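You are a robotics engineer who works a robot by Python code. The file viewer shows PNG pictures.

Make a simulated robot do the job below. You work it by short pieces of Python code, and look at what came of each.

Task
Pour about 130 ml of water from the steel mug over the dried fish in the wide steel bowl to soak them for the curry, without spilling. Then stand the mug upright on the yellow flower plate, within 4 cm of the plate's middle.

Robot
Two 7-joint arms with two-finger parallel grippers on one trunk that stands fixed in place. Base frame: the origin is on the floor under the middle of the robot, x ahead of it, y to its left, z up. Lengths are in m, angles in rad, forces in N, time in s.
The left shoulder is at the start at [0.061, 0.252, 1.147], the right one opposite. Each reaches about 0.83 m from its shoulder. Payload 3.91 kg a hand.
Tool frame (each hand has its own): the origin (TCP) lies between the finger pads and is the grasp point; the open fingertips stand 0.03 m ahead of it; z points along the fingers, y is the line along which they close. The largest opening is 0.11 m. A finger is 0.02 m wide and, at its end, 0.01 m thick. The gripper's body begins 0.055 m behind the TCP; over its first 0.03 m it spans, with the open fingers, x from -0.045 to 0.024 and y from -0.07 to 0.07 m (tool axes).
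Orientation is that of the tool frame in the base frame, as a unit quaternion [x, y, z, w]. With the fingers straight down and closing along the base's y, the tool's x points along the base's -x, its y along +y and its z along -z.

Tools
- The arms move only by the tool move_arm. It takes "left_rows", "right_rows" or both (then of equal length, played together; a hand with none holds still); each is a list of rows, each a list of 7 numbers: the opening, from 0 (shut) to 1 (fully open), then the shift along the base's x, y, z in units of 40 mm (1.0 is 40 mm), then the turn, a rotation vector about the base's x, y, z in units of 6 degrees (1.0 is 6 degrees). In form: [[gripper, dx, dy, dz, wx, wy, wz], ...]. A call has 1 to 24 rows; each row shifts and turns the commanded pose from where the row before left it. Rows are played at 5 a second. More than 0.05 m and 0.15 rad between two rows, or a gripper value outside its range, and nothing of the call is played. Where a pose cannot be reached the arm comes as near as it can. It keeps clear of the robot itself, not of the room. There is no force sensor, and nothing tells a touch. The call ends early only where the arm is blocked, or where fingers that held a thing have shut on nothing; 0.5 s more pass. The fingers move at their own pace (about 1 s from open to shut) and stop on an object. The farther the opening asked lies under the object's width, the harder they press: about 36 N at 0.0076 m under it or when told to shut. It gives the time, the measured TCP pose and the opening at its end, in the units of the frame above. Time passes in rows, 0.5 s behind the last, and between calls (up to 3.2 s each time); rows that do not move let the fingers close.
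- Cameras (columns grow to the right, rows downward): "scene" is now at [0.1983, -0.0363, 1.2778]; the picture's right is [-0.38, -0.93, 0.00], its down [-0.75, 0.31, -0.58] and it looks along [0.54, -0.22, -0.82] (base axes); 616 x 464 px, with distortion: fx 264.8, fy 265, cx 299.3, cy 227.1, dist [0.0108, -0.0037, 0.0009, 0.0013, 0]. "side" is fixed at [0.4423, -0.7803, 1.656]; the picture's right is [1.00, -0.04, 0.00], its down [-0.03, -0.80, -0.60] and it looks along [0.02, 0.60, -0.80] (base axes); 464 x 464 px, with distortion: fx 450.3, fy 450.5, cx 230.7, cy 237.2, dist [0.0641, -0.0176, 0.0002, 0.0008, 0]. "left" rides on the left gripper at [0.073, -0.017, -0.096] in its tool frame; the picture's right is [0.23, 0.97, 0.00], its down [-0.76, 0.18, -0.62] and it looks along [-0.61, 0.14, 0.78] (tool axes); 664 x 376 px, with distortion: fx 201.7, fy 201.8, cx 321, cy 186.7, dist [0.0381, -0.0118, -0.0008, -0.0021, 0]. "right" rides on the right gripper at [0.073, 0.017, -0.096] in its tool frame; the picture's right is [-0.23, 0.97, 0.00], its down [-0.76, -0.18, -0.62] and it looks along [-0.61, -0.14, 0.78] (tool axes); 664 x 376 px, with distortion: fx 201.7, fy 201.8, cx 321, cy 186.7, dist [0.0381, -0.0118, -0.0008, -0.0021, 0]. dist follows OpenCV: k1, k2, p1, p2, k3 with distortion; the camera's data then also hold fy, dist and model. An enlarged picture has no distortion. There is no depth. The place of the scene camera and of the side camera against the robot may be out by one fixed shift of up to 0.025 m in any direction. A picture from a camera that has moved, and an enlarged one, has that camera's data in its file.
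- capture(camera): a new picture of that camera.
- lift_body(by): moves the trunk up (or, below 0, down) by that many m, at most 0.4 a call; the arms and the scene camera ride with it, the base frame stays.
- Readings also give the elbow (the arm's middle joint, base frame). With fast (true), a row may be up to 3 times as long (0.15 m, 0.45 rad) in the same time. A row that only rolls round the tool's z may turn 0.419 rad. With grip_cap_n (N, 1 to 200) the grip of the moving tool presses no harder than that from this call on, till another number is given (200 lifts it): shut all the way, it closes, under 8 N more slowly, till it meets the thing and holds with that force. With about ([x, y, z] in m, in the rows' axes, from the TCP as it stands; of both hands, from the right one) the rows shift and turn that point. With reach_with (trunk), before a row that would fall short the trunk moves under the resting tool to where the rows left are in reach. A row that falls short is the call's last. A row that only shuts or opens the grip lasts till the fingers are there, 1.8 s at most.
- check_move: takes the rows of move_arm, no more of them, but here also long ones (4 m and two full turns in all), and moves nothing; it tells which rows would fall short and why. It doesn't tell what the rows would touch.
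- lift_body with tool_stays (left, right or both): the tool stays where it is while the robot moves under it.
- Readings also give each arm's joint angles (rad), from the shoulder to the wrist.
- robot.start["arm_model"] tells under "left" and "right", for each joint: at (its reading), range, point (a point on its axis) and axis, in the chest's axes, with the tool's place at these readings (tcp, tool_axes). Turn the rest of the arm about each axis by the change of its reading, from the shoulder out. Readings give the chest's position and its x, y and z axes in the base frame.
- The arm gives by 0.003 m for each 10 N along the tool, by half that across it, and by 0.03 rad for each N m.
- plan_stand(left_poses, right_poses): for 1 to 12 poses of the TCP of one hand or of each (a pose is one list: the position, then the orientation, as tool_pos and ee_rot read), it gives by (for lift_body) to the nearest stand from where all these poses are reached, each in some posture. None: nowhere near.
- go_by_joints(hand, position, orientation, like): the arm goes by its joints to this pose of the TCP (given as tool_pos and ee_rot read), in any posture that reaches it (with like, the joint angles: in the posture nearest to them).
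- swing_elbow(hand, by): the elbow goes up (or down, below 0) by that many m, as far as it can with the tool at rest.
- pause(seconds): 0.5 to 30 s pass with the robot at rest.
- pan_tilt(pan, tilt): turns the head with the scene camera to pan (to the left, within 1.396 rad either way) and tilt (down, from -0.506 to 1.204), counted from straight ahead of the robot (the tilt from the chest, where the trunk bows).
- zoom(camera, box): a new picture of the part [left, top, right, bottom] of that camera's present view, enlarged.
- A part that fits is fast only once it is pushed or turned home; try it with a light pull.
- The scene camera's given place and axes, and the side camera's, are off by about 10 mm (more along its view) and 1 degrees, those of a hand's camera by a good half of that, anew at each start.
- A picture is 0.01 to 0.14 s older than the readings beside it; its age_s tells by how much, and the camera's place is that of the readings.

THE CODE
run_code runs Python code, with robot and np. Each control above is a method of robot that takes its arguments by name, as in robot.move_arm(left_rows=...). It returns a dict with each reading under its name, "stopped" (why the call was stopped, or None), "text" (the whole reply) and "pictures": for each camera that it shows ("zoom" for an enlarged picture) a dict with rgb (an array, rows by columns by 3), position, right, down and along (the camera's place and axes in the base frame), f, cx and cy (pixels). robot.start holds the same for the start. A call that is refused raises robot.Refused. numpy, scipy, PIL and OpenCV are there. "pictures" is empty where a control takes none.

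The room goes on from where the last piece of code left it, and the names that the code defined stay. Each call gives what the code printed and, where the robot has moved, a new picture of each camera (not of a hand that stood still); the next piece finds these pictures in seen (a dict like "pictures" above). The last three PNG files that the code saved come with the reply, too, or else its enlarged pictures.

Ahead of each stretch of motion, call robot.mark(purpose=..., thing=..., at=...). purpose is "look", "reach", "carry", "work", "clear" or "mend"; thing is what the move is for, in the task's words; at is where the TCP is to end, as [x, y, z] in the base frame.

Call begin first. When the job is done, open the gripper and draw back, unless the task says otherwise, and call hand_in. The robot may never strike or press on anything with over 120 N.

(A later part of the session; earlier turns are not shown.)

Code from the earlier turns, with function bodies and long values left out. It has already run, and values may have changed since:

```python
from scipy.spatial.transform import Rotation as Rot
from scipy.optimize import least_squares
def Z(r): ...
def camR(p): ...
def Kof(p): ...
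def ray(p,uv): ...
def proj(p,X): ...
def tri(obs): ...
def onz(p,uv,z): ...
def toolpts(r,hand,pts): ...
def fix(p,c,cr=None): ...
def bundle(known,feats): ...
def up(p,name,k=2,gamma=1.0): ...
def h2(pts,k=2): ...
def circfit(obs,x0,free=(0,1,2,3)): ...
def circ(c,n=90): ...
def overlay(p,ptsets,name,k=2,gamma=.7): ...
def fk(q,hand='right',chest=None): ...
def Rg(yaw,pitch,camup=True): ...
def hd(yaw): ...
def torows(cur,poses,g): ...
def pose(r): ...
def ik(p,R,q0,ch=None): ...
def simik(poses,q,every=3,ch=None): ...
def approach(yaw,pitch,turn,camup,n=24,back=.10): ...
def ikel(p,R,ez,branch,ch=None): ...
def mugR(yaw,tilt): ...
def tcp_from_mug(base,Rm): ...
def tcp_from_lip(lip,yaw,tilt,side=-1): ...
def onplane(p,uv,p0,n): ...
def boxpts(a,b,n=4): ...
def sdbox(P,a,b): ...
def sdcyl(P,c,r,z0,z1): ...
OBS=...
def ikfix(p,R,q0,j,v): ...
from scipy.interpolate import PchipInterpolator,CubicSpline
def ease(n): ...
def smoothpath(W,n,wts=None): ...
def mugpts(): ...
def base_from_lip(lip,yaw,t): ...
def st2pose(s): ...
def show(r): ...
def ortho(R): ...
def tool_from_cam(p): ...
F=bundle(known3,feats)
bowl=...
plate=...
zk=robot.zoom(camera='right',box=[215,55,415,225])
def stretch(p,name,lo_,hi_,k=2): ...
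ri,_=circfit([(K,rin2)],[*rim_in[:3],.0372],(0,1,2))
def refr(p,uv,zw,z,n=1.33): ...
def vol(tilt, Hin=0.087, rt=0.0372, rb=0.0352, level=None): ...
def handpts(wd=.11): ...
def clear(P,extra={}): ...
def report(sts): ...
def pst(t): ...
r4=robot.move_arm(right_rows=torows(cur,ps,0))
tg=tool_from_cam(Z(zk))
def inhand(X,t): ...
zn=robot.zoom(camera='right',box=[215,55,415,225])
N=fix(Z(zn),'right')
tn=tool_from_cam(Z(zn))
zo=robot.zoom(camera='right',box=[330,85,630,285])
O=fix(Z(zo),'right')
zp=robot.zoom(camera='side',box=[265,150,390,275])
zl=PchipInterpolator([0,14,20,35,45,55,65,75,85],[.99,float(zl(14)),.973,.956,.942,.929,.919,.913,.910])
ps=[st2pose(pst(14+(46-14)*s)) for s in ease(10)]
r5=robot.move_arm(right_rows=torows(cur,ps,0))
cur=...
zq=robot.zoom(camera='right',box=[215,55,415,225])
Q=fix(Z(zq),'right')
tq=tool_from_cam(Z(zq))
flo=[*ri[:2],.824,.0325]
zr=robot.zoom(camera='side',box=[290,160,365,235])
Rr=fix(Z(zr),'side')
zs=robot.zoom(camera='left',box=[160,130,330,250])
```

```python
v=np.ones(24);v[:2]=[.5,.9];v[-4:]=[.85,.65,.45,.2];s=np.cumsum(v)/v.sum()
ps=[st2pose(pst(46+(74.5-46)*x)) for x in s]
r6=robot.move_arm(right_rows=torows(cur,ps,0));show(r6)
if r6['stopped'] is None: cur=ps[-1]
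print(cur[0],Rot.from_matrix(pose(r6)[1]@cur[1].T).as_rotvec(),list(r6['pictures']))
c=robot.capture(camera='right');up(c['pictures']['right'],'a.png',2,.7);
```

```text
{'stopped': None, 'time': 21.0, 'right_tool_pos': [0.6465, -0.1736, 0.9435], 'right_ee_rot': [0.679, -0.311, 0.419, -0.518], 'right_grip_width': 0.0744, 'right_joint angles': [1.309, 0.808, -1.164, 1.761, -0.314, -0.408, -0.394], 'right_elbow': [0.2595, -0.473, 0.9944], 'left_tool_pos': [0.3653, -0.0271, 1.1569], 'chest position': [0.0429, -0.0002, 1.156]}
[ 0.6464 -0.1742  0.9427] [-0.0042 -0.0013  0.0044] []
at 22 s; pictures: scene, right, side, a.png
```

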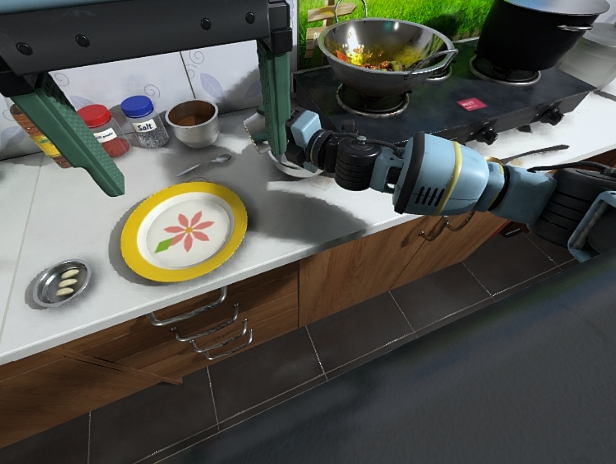

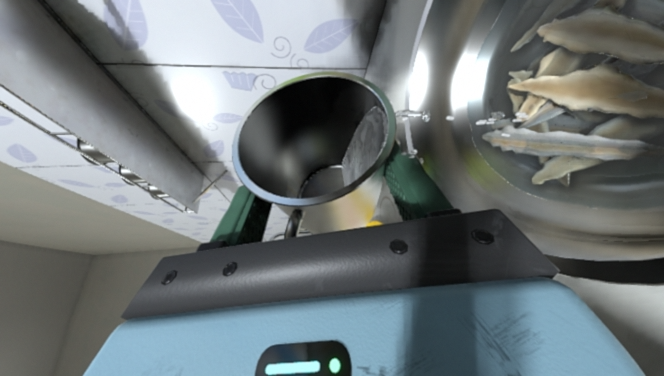

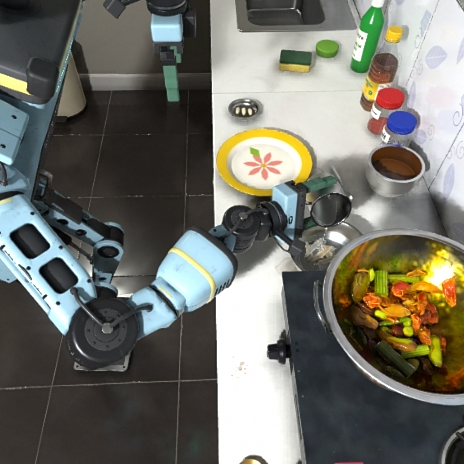

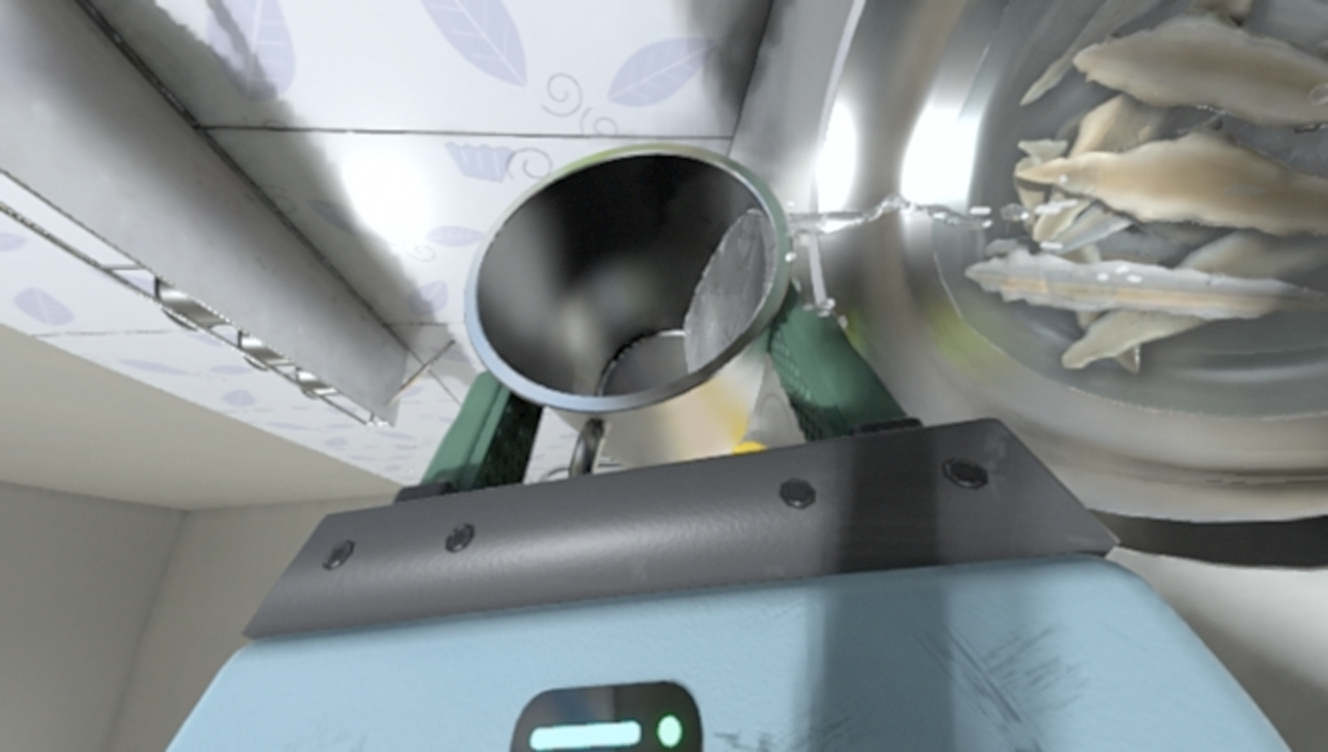

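```python
zt=robot.zoom(camera='right',box=[215,55,415,225]);T=fix(Z(zt),'right');tt=tool_from_cam(Z(zt));print(tt[0],zt['text'])
overlay(T,[inhand(circ(ri),tt),inhand(circ(flo),tt)],'a.png',gamma=.6)
zu=robot.zoom(camera='side',box=[280,175,380,275]);U=fix(Z(zu),'side');overlay(U,[inhand(circ(ri),tt)],'b.png',gamma=.6)
zv=robot.zoom(camera='right',box=[285,95,445,205]);V=fix(Z(zv),'right');up(V,'c.png',2,.7);
```

```text
[ 0.6453 -0.1726  0.9427] 2.24 times; it has an f, cx and cy of its own
at 29 s; pictures: a.png, b.png, c.png
```

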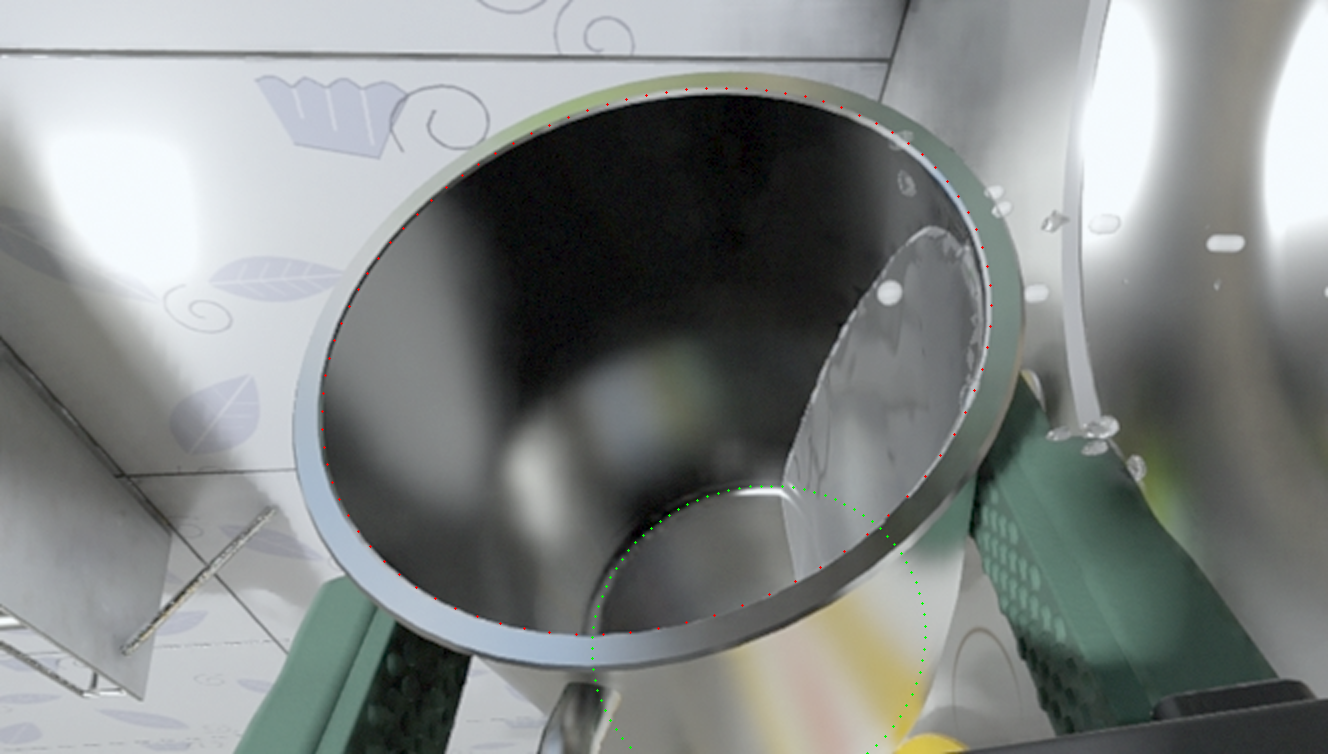

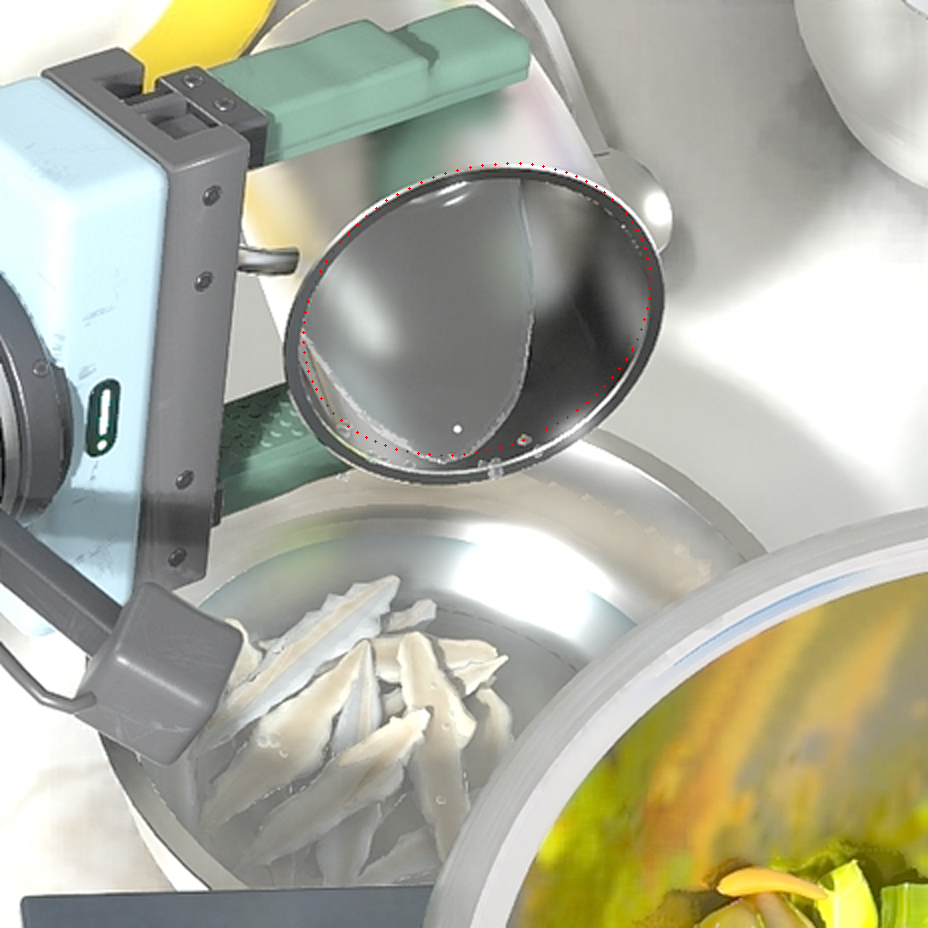

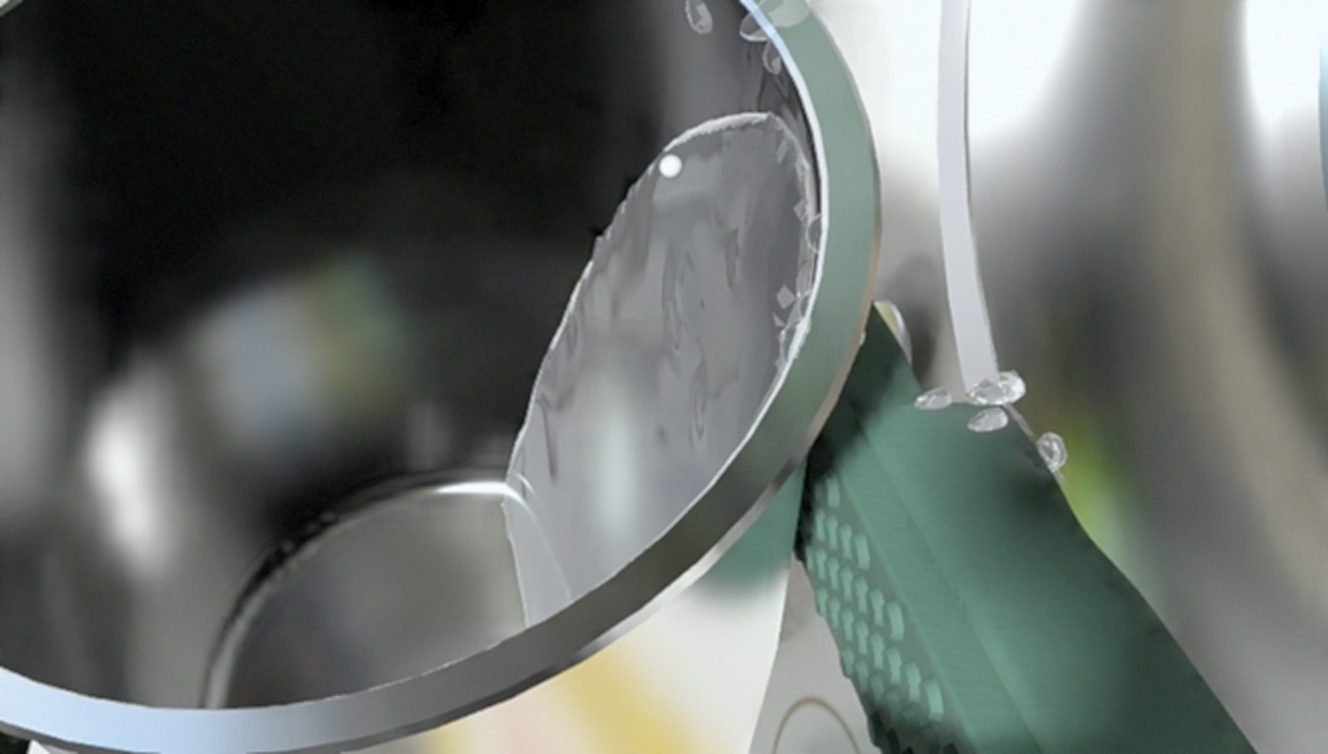

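```python
Mr=tt[1]@tg[1].T;Mc=inhand(ri[:3],tt)[0];ax=Mr[:,2];print('tilt',np.degrees(np.arccos(ax[2])),Mc)
def wallhit(p,uv,Mr,Mc):
    o,v=ray(p,uv);o2=Mr.T@(o-Mc);v2=Mr.T@v;s=np.linspace(.02,.3,5600);P=o2+s[:,None]*v2
    ins=(np.linalg.norm(P[:,:2],axis=1)<.0372+P[:,2]/.087*.002)&(P[:,2]>-.0874)
    k=np.where(ins)[0][-1];return o+s[k]*v,P[k]
lipz=inhand(circ(ri,720),tt)[:,2].min()
for uv in [(720,118),(650,168),(597,243),(550,345),(520,430),(507,530),(525,625)]:
    X,Pm=wallhit(V,h2(uv),Mr,Mc);print(uv,round(X[2]-lipz,4),Pm)
def vol_level(Mr,Mc,zw,Hin=.0874):
    g_=np.linspace(-.038,.038,153);zz=-(np.arange(175)+.5)/175*Hin
    X,Y,Zz=np.meshgrid(g_,g_,zz);ins=np.hypot(X,Y)<.0372+Zz/.087*.002
    h=Mc[2]+Mr[2,0]*X+Mr[2,1]*Y+Mr[2,2]*Zz
    return (ins&(h<zw)).sum()*.0005**2*Hin/175*1e6
print('start',vol_level(np.eye(3),np.zeros(3),-.0455),'left',[(d,round(vol_level(Mr,Mc,lipz+d),1)) for d in(-.001,0,.001,.002,.003)])
bw,r=circfit([(U,h2([(200,608),(290,560),(400,540),(520,555),(620,605),(140,765),(165,830)]))],[*bowl[:2],.838,.065],(2,3));print(bw,r)
```

```text
tilt 74.12321535100853 [ 0.6617 -0.2045  0.9515]
(720, 118) -0.0008 [ 0.0001 -0.0369 -0.0137]
(650, 168) 0.0004 [ 0.0089 -0.0355 -0.0256]
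(597, 243) 0.0012 [ 0.0154 -0.0329 -0.0398]
(550, 345) 0.0016 [ 0.0214 -0.0287 -0.06  ]
(520, 430) 0.0015 [ 0.0255 -0.0246 -0.0792]
(507, 530) 0.0031 [ 0.018  -0.0172 -0.0874]
(525, 625) 0.0028 [ 0.0046 -0.0121 -0.0874]
start 167.72509485714286 left [(-0.001, np.float64(35.7)), (0, np.float64(40.0)), (0.001, np.float64(44.5)), (0.002, np.float64(49.2)), (0.003, np.float64(54.2))]
[ 0.6669 -0.2408  0.834   0.0661] [-0.05 -1.94 -1.39  0.86  2.08  0.98 -0.53]
at 29 s; pictures: none, as the robot has not moved
```

```python
zw_=robot.zoom(camera='side',box=[295,175,367,247]);Wc=fix(Z(zw_),'side')
rimo=h2([(284,358),(664,295),(430,483),(520,164),(340,455),(600,425),(620,196),(360,218)])
def res(d):
    c=Mc+d[0]*U['right']+d[1]*U['down'];return [np.linalg.norm(onplane(U,uv,c,ax)-c)-d[2] for uv in rimo]
s=least_squares(res,[0,0,.04],x_scale=.01);print(s.x,s.fun);Mc2=Mc+s.x[0]*U['right']+s.x[1]*U['down']
def wline(Mr,Mc,d):
    t=np.linspace(0,2*np.pi,240);lz=(Mc+.0372*np.c_[np.cos(t),np.sin(t),0*t]@Mr.T)[:,2].min()+d;out=[]
    for a in t:
        zz=np.linspace(-.0874,0,500);r=.0372+zz/.087*.002;P=Mc+np.c_[r*np.cos(a),r*np.sin(a),zz]@Mr.T
        k=np.argmin(np.abs(P[:,2]-lz))
        if abs(P[k,2]-lz)<1e-4:out.append(P[k])
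    return np.array(out)
t=np.linspace(0,2*np.pi,90)
overlay(Wc,[wline(Mr,Mc2,0),wline(Mr,Mc2,.003),Mc2+.0372*np.c_[np.cos(t),np.sin(t),0*t]@Mr.T],'a.png',3,.7)
zx=robot.zoom(camera='right',box=[285,95,445,205]);overlay(fix(Z(zx),'right'),[wline(Mr,Mc,0),wline(Mr,Mc,.003)],'b.png')
Mq=tq[1]@tg[1].T;Mcq=inhand(ri[:3],tq)[0];dq=(Mcq-.0455*Mq[:,2])[2]-inhand(circ(ri,720),tq)[:,2].min()
overlay(Q,[wline(Mq,Mcq,dq),wline(Mq,Mcq,dq+.003)],'c.png',2,.6)
```

```text
[-0.0001  0.0033  0.0409] [ 0.0002 -0.0005 -0.0001 -0.     -0.0001  0.0003  0.0004 -0.0002]
at 29 s; pictures: a.png, b.png, c.png
```

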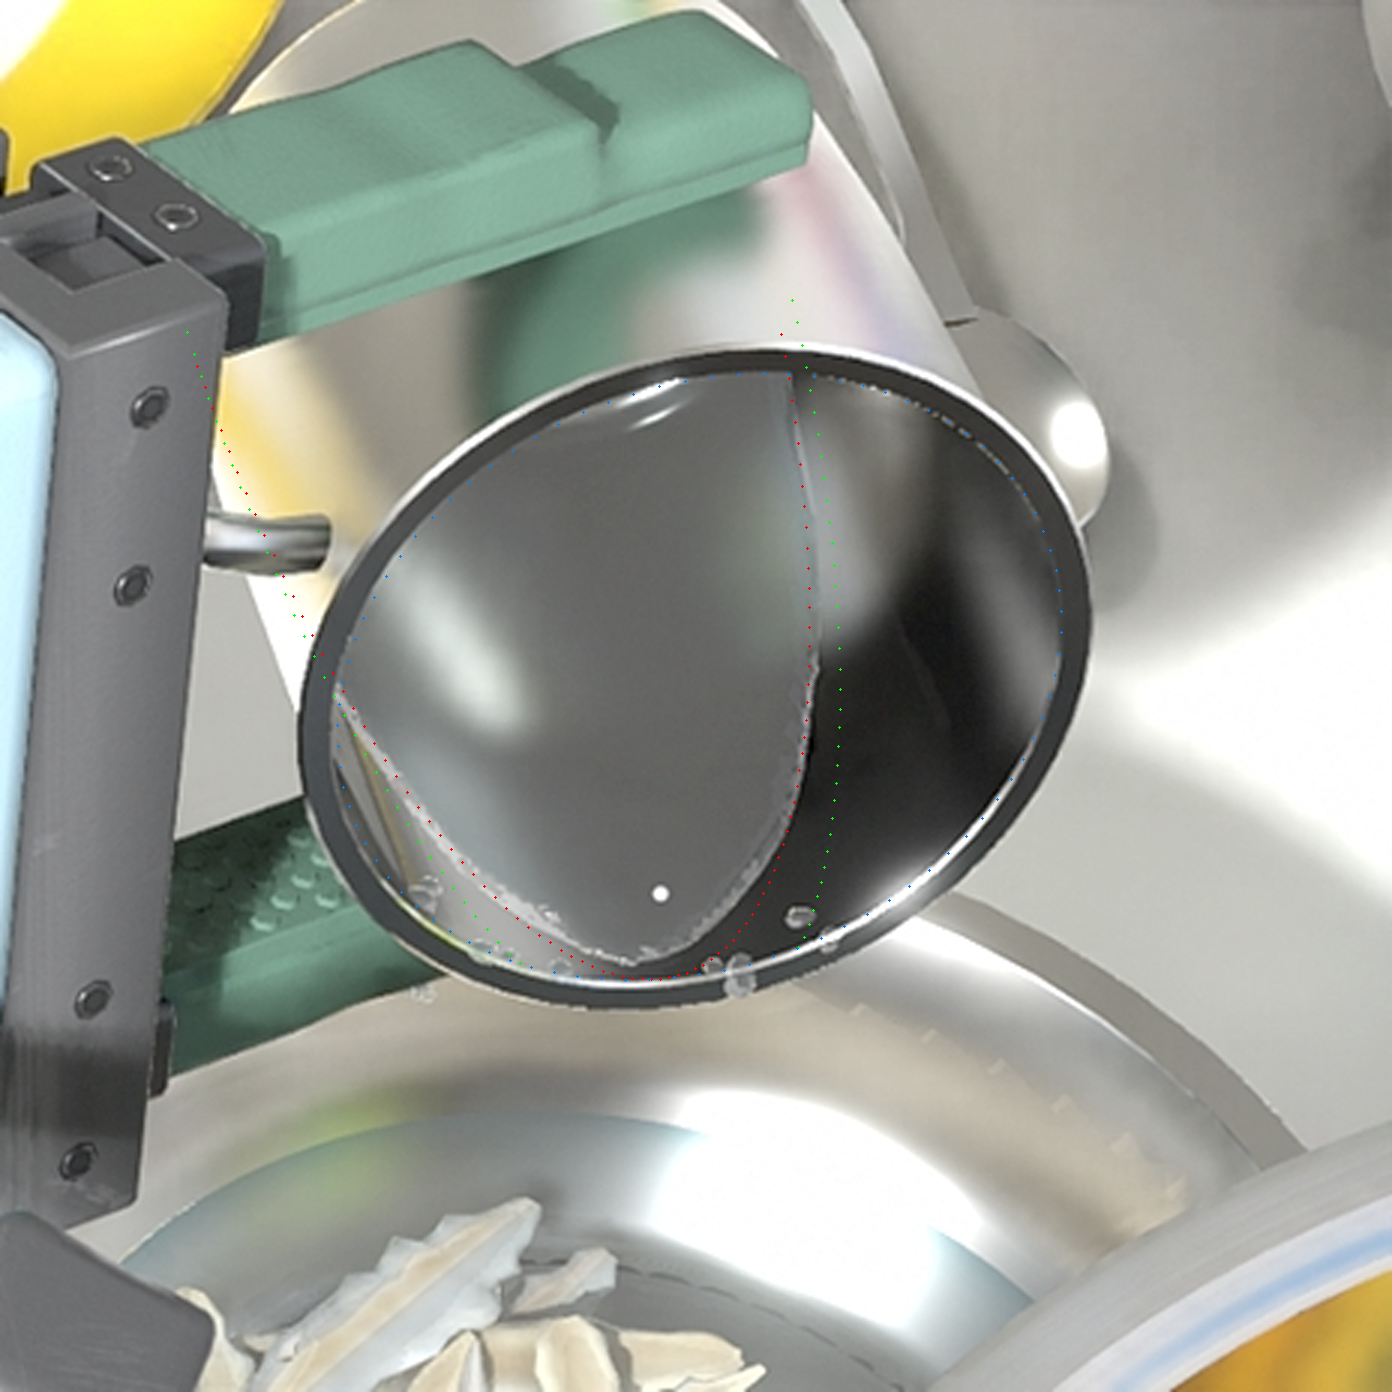

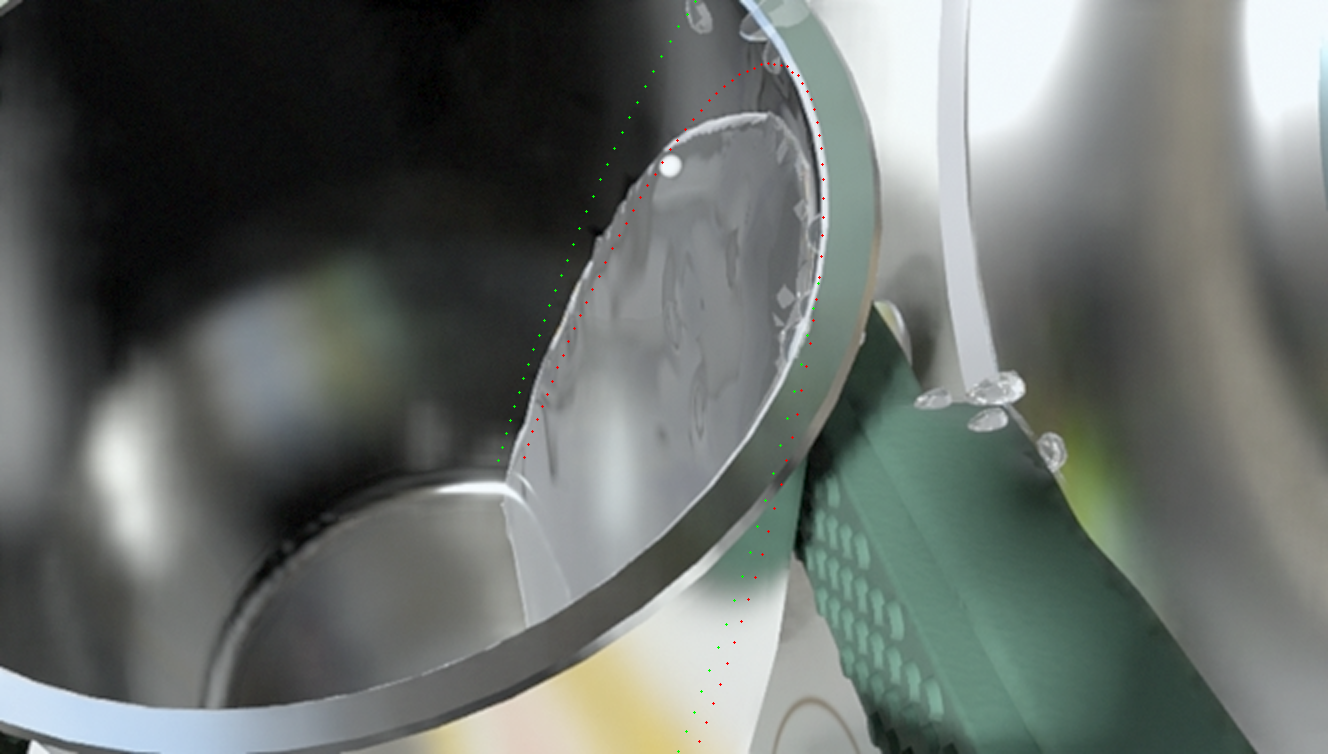

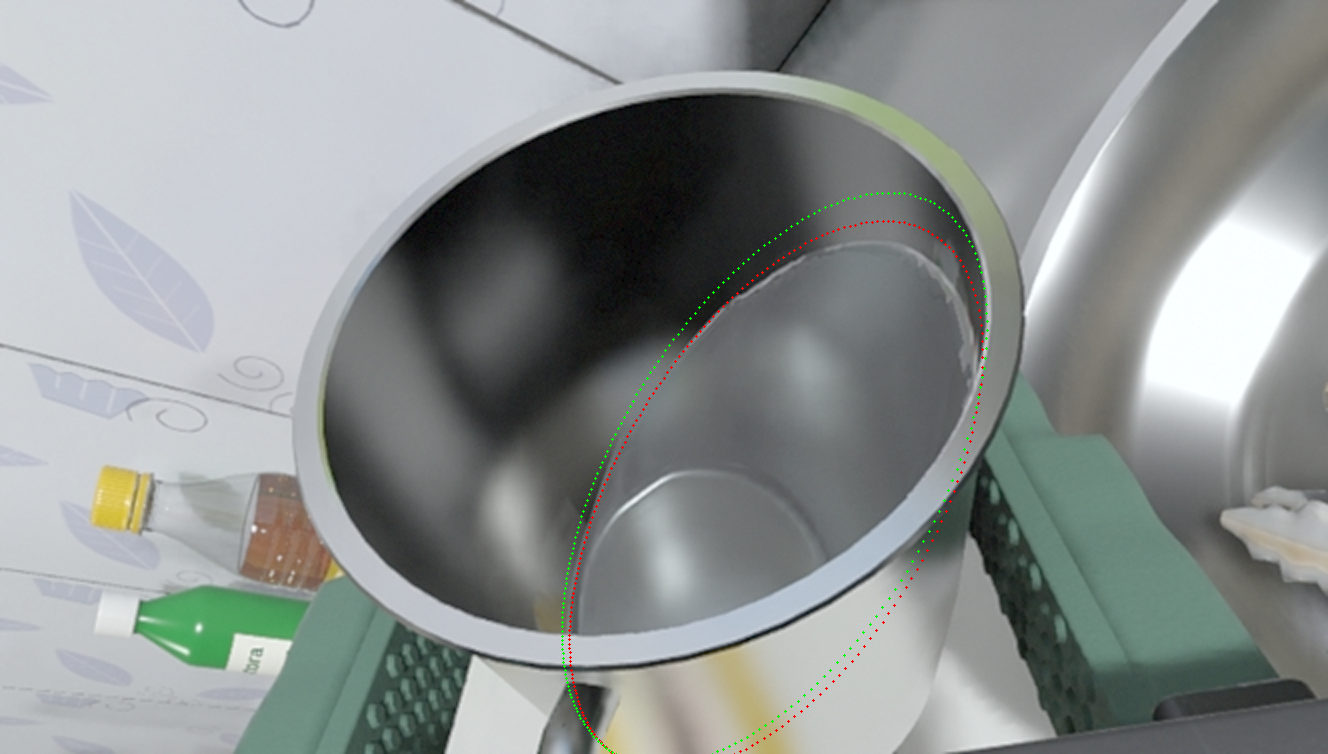

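```python
ps=[st2pose(pst(t)) for t in (75.3,76.2,76.6)]
r7=robot.move_arm(right_rows=torows(cur,ps,0));cur=ps[-1]
r7=robot.pause(seconds=3);show(r7)
zy=robot.zoom(camera='right',box=[285,95,445,205]);Y_=fix(Z(zy),'right');ty=tool_from_cam(Z(zy))
My=ty[1]@tg[1].T;Mcy=inhand(ri[:3],ty)[0];print('tilt',np.degrees(np.arccos(My[2,2])))
overlay(Y_,[wline(My,Mcy,0),wline(My,Mcy,.003)],'a.png')
ps=[st2pose(pst(76.6+(20-76.6)*s)) for s in ease(14)]
rows=torows(cur,ps,0);print(np.abs(rows).max(0))
robot.mark(purpose='work',thing='right the steel mug after pouring',at=ps[-1][0].tolist())
r8=robot.move_arm(right_rows=rows);show(r8)
if r8['stopped'] is None: cur=ps[-1]
zz=robot.zoom(camera='side',box=[265,160,385,280]);up(Z(zz),'b.png',2,.9)
zz2=robot.zoom(camera='right',box=[215,55,615,285]);up(Z(zz2),'c.png',2,.7);
```

```text
{'stopped': None, 'time': 33.8, 'right_tool_pos': [0.6469, -0.1749, 0.943], 'right_ee_rot': [0.669, -0.318, 0.412, -0.53], 'right_grip_width': 0.074, 'right_joint angles': [1.283, 0.803, -1.131, 1.758, -0.328, -0.389, -0.365], 'right_elbow': [0.2526, -0.4748, 0.987], 'left_tool_pos': [0.3653, -0.0271, 1.1569], 'chest position': [0.0429, -0.0001, 1.156]}
tilt 76.36198538052628
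[0.     0.0017 0.0481 0.0754 1.0489 0.0366 0.    ]
{'stopped': None, 'time': 38.0, 'right_tool_pos': [0.6459, -0.1668, 0.9551], 'right_ee_rot': [0.832, -0.08, 0.526, -0.157], 'right_grip_width': 0.074, 'right_joint angles': [1.885, 0.752, -1.751, 1.854, 0.161, -0.901, -1.208], 'right_elbow': [0.32, -0.4574, 1.106], 'left_tool_pos': [0.3653, -0.0272, 1.1569], 'chest position': [0.043, -0.0002, 1.1558]}
at 39 s; pictures: scene, right, side, a.png, b.png, c.png
```

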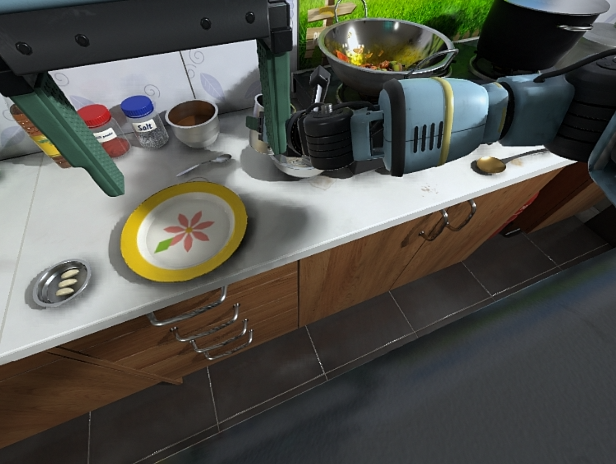

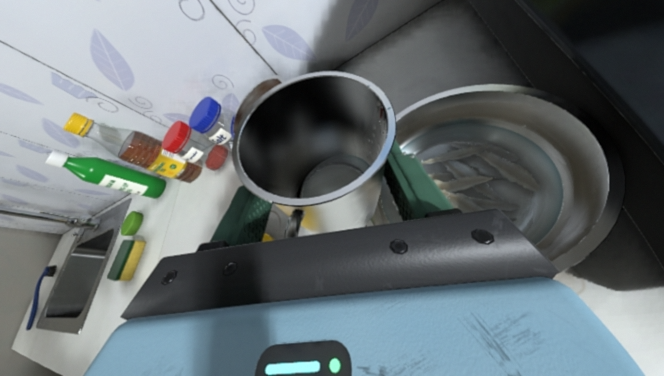

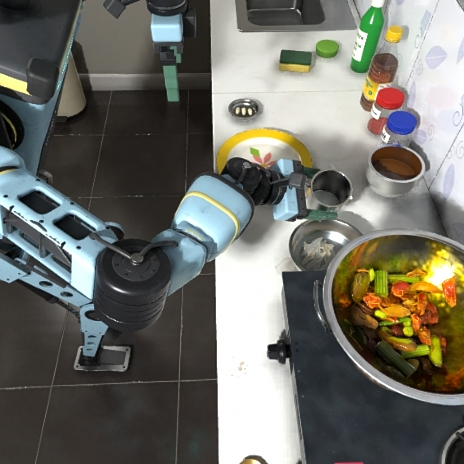

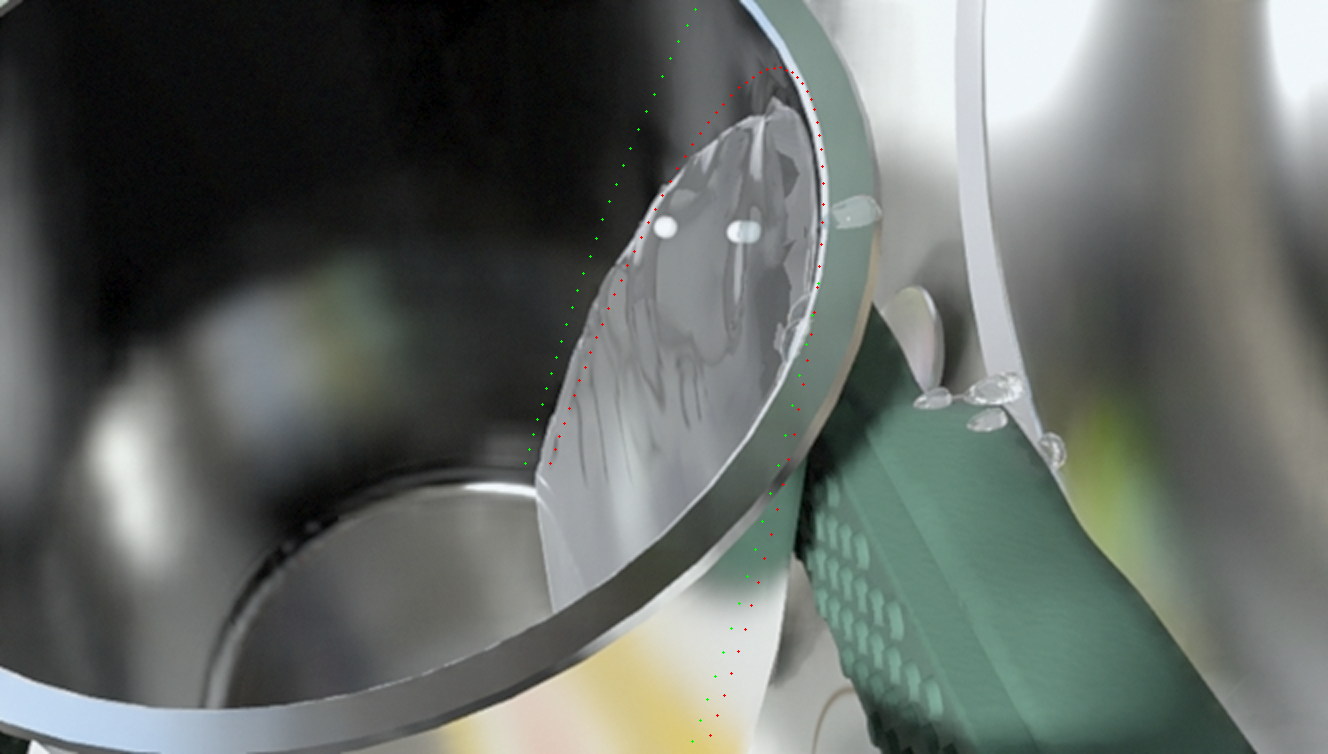

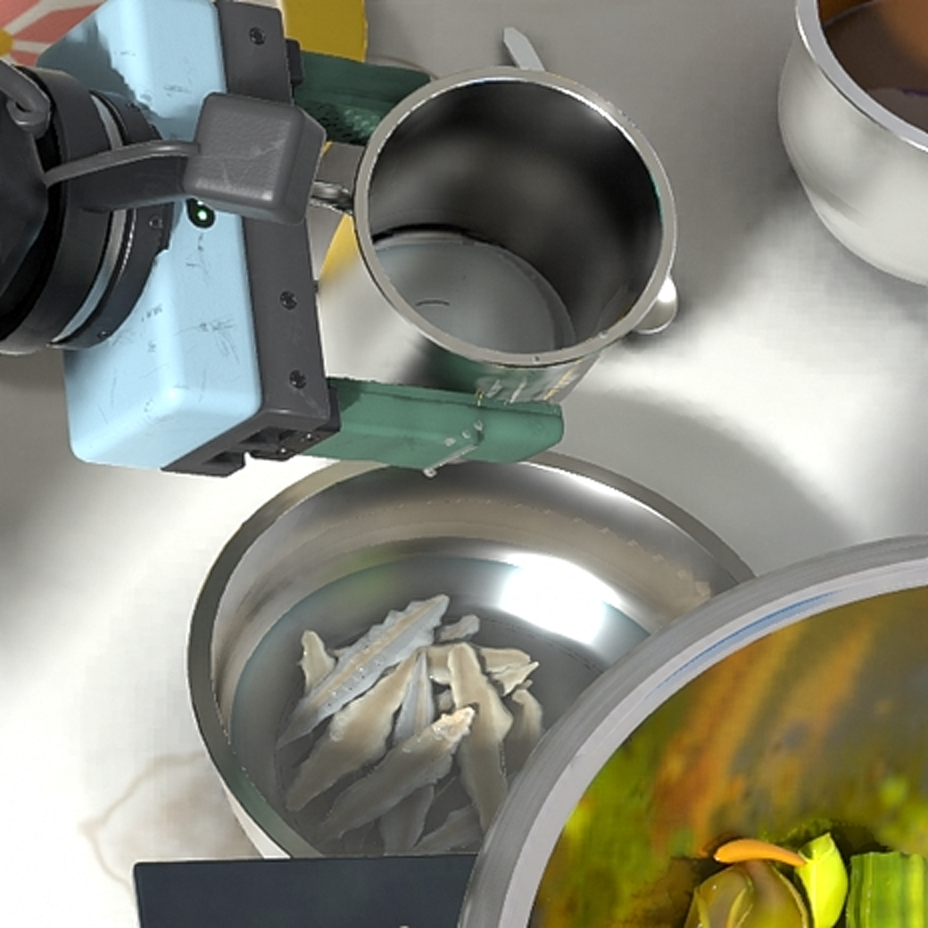

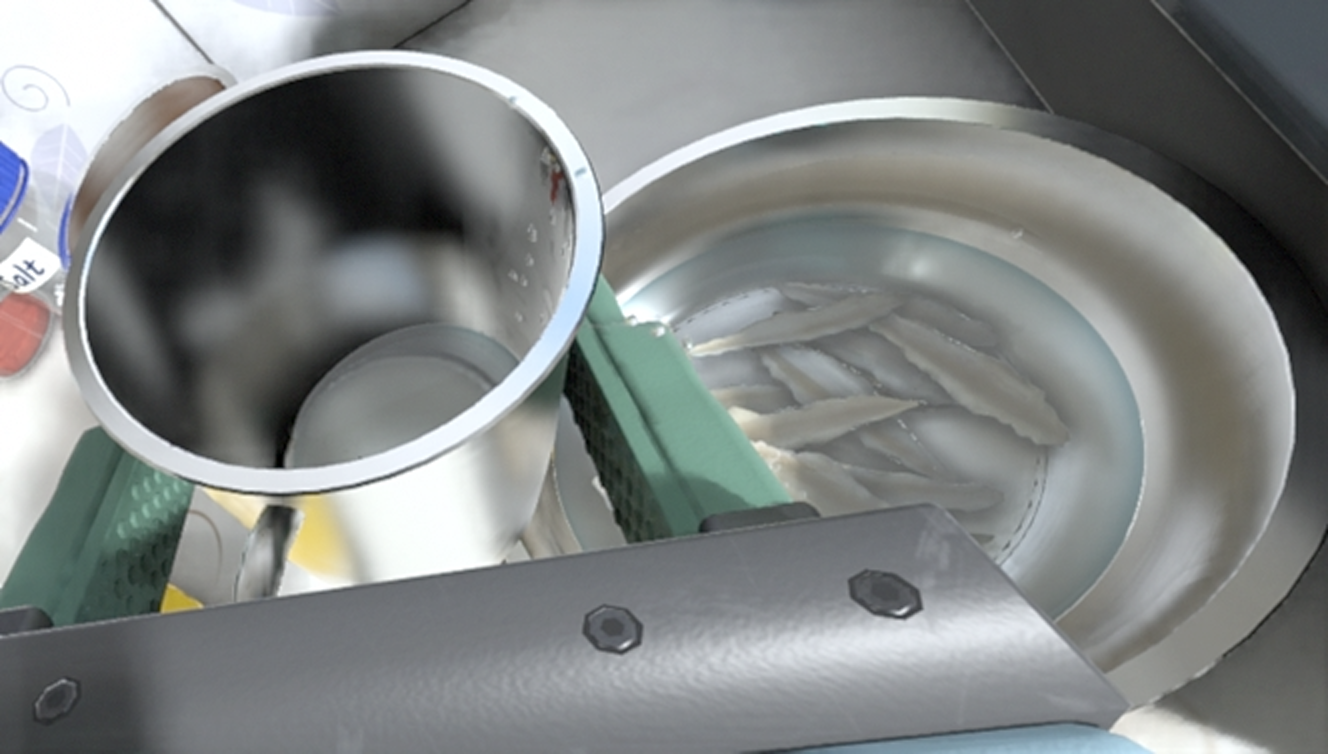

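```python
pc=np.array([.558,.052]);YF=35;ZP=.8233
OBS['plate']=lambda P:np.hypot(np.maximum(np.abs(np.linalg.norm(P[:,:2]-plate[:2],axis=1)-.107)-.013,0),np.maximum(P[:,2]-.84,0))
W=np.array([pst(20),[.645,-.09,.895,9,6],[.605,-.005,.878,24,0],[.563,.048,.858,34,0],[*pc,ZP+.009,YF,0]])
st=smoothpath(W,15);report(st)
ps=[st2pose(s) for s in st];rows=torows(cur,ps,0);print(np.linalg.norm(np.array(rows)[:,1:4],axis=1).max(),np.linalg.norm(np.array(rows)[:,4:],axis=1).max())
ck=robot.check_move(right_rows=rows);print(ck['text'])
ok=min(clear(p+handpts(.075)@R.T)[0][1] for p,R in ps);print(ok)
if 'every row is in reach' in ck['text'] and ok>.02:
    robot.mark(purpose='carry',thing='steel mug onto the yellow flower plate',at=st2pose([*pc,ZP,YF,0])[0].tolist())
    r9=robot.move_arm(right_rows=rows);show(r9)
    if r9['stopped'] is None: cur=ps[-1]
    z20=robot.zoom(camera='right',box=[150,50,530,270]);t9=tool_from_cam(Z(z20));print(cur[0],t9[0])
    overlay(fix(Z(z20),'right'),[inhand(circ(ri),t9),circ(plate),np.array([F[k] for k in('leaf','petal','petal2')])],'a.png')
    z21=robot.zoom(camera='side',box=[205,95,325,215]);overlay(fix(Z(z21),'side'),[inhand(circ(ri),t9),inhand(circ([*ri[:2],.823,.0362]),t9),circ(plate)],'b.png',2,1)
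    z22=robot.zoom(camera='scene',box=[90,150,280,295]);overlay(fix(Z(z22),'scene'),[inhand(circ(ri),t9),inhand(circ([*ri[:2],.823,.0362]),t9),circ(plate)],'c.png',2,1)
```

```text
[ 0.66  -0.145  0.9    2.28  19.177] hand [('bowl', 0.05), ('lhand', 0.083)] mug [('bowl', 0.022), ('counter', 0.07)]
[ 0.658 -0.137  0.9    3.131 16.767] hand [('bowl', 0.053), ('lhand', 0.073)] mug [('bowl', 0.021), ('counter', 0.071)]
[ 0.655 -0.124  0.899  4.581 13.065] hand [('lhand', 0.054), ('bowl', 0.056)] mug [('bowl', 0.022), ('counter', 0.072)]
[ 0.651 -0.107  0.897  6.665  8.867] hand [('lhand', 0.037), ('bowl', 0.057)] mug [('bowl', 0.029), ('plate', 0.069)]
[ 0.644 -0.087  0.895  9.407  5.688] hand [('lhand', 0.031), ('bowl', 0.061)] mug [('bowl', 0.044), ('plate', 0.058)]
[ 0.635 -0.065  0.891 12.968  3.381] hand [('lhand', 0.03), ('bowl', 0.073)] mug [('plate', 0.052), ('bowl', 0.064)]
[ 0.625 -0.041  0.887 17.174  1.421] hand [('lhand', 0.034), ('plate', 0.085)] mug [('plate', 0.047), ('counter', 0.067)]
[ 0.613 -0.018  0.881 21.51   0.22 ] hand [('lhand', 0.04), ('plate', 0.078)] mug [('plate', 0.041), ('counter', 0.063)]
[ 0.6    0.003  0.876 25.532  0.   ] hand [('lhand', 0.046), ('plate', 0.072)] mug [('plate', 0.036), ('counter', 0.057)]
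[ 0.583  0.025  0.871 29.599  0.   ] hand [('lhand', 0.051), ('plate', 0.068)] mug [('plate', 0.038), ('counter', 0.052)]
[ 0.569  0.042  0.864 32.664  0.   ] hand [('lhand', 0.058), ('plate', 0.065)] mug [('counter', 0.046), ('plate', 0.051)]
[ 0.562  0.049  0.857 34.128  0.   ] hand [('plate', 0.057), ('lhand', 0.065)] mug [('counter', 0.038), ('plate', 0.056)]
[ 0.559  0.051  0.845 34.74   0.   ] hand [('plate', 0.046), ('counter', 0.063)] mug [('counter', 0.026), ('plate', 0.047)]
[ 0.558  0.052  0.836 34.963  0.   ] hand [('plate', 0.036), ('counter', 0.054)] mug [('counter', 0.017), ('plate', 0.041)]
[ 0.558  0.052  0.832 35.     0.   ] hand [('plate', 0.033), ('counter', 0.05)] mug [('counter', 0.014), ('plate', 0.039)]
0.6763342307275796 0.7810175936798313
every row is in reach
0.03
{'stopped': None, 'time': 41.8, 'right_tool_pos': [0.5446, 0.0447, 0.8915], 'right_ee_rot': [0.805, 0.253, 0.513, -0.159], 'right_grip_width': 0.074, 'right_joint angles': [1.862, 0.354, -1.927, 1.857, 0.019, -0.897, -1.473], 'right_elbow': [0.3791, -0.3392, 1.0821], 'left_tool_pos': [0.3653, -0.027, 1.157], 'chest position': [0.0428, 0.0007, 1.154]}
[0.5455 0.0433 0.8906] [0.544  0.0446 0.8906]
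at 42 s; pictures: scene, right, side, a.png, b.png, c.png
```

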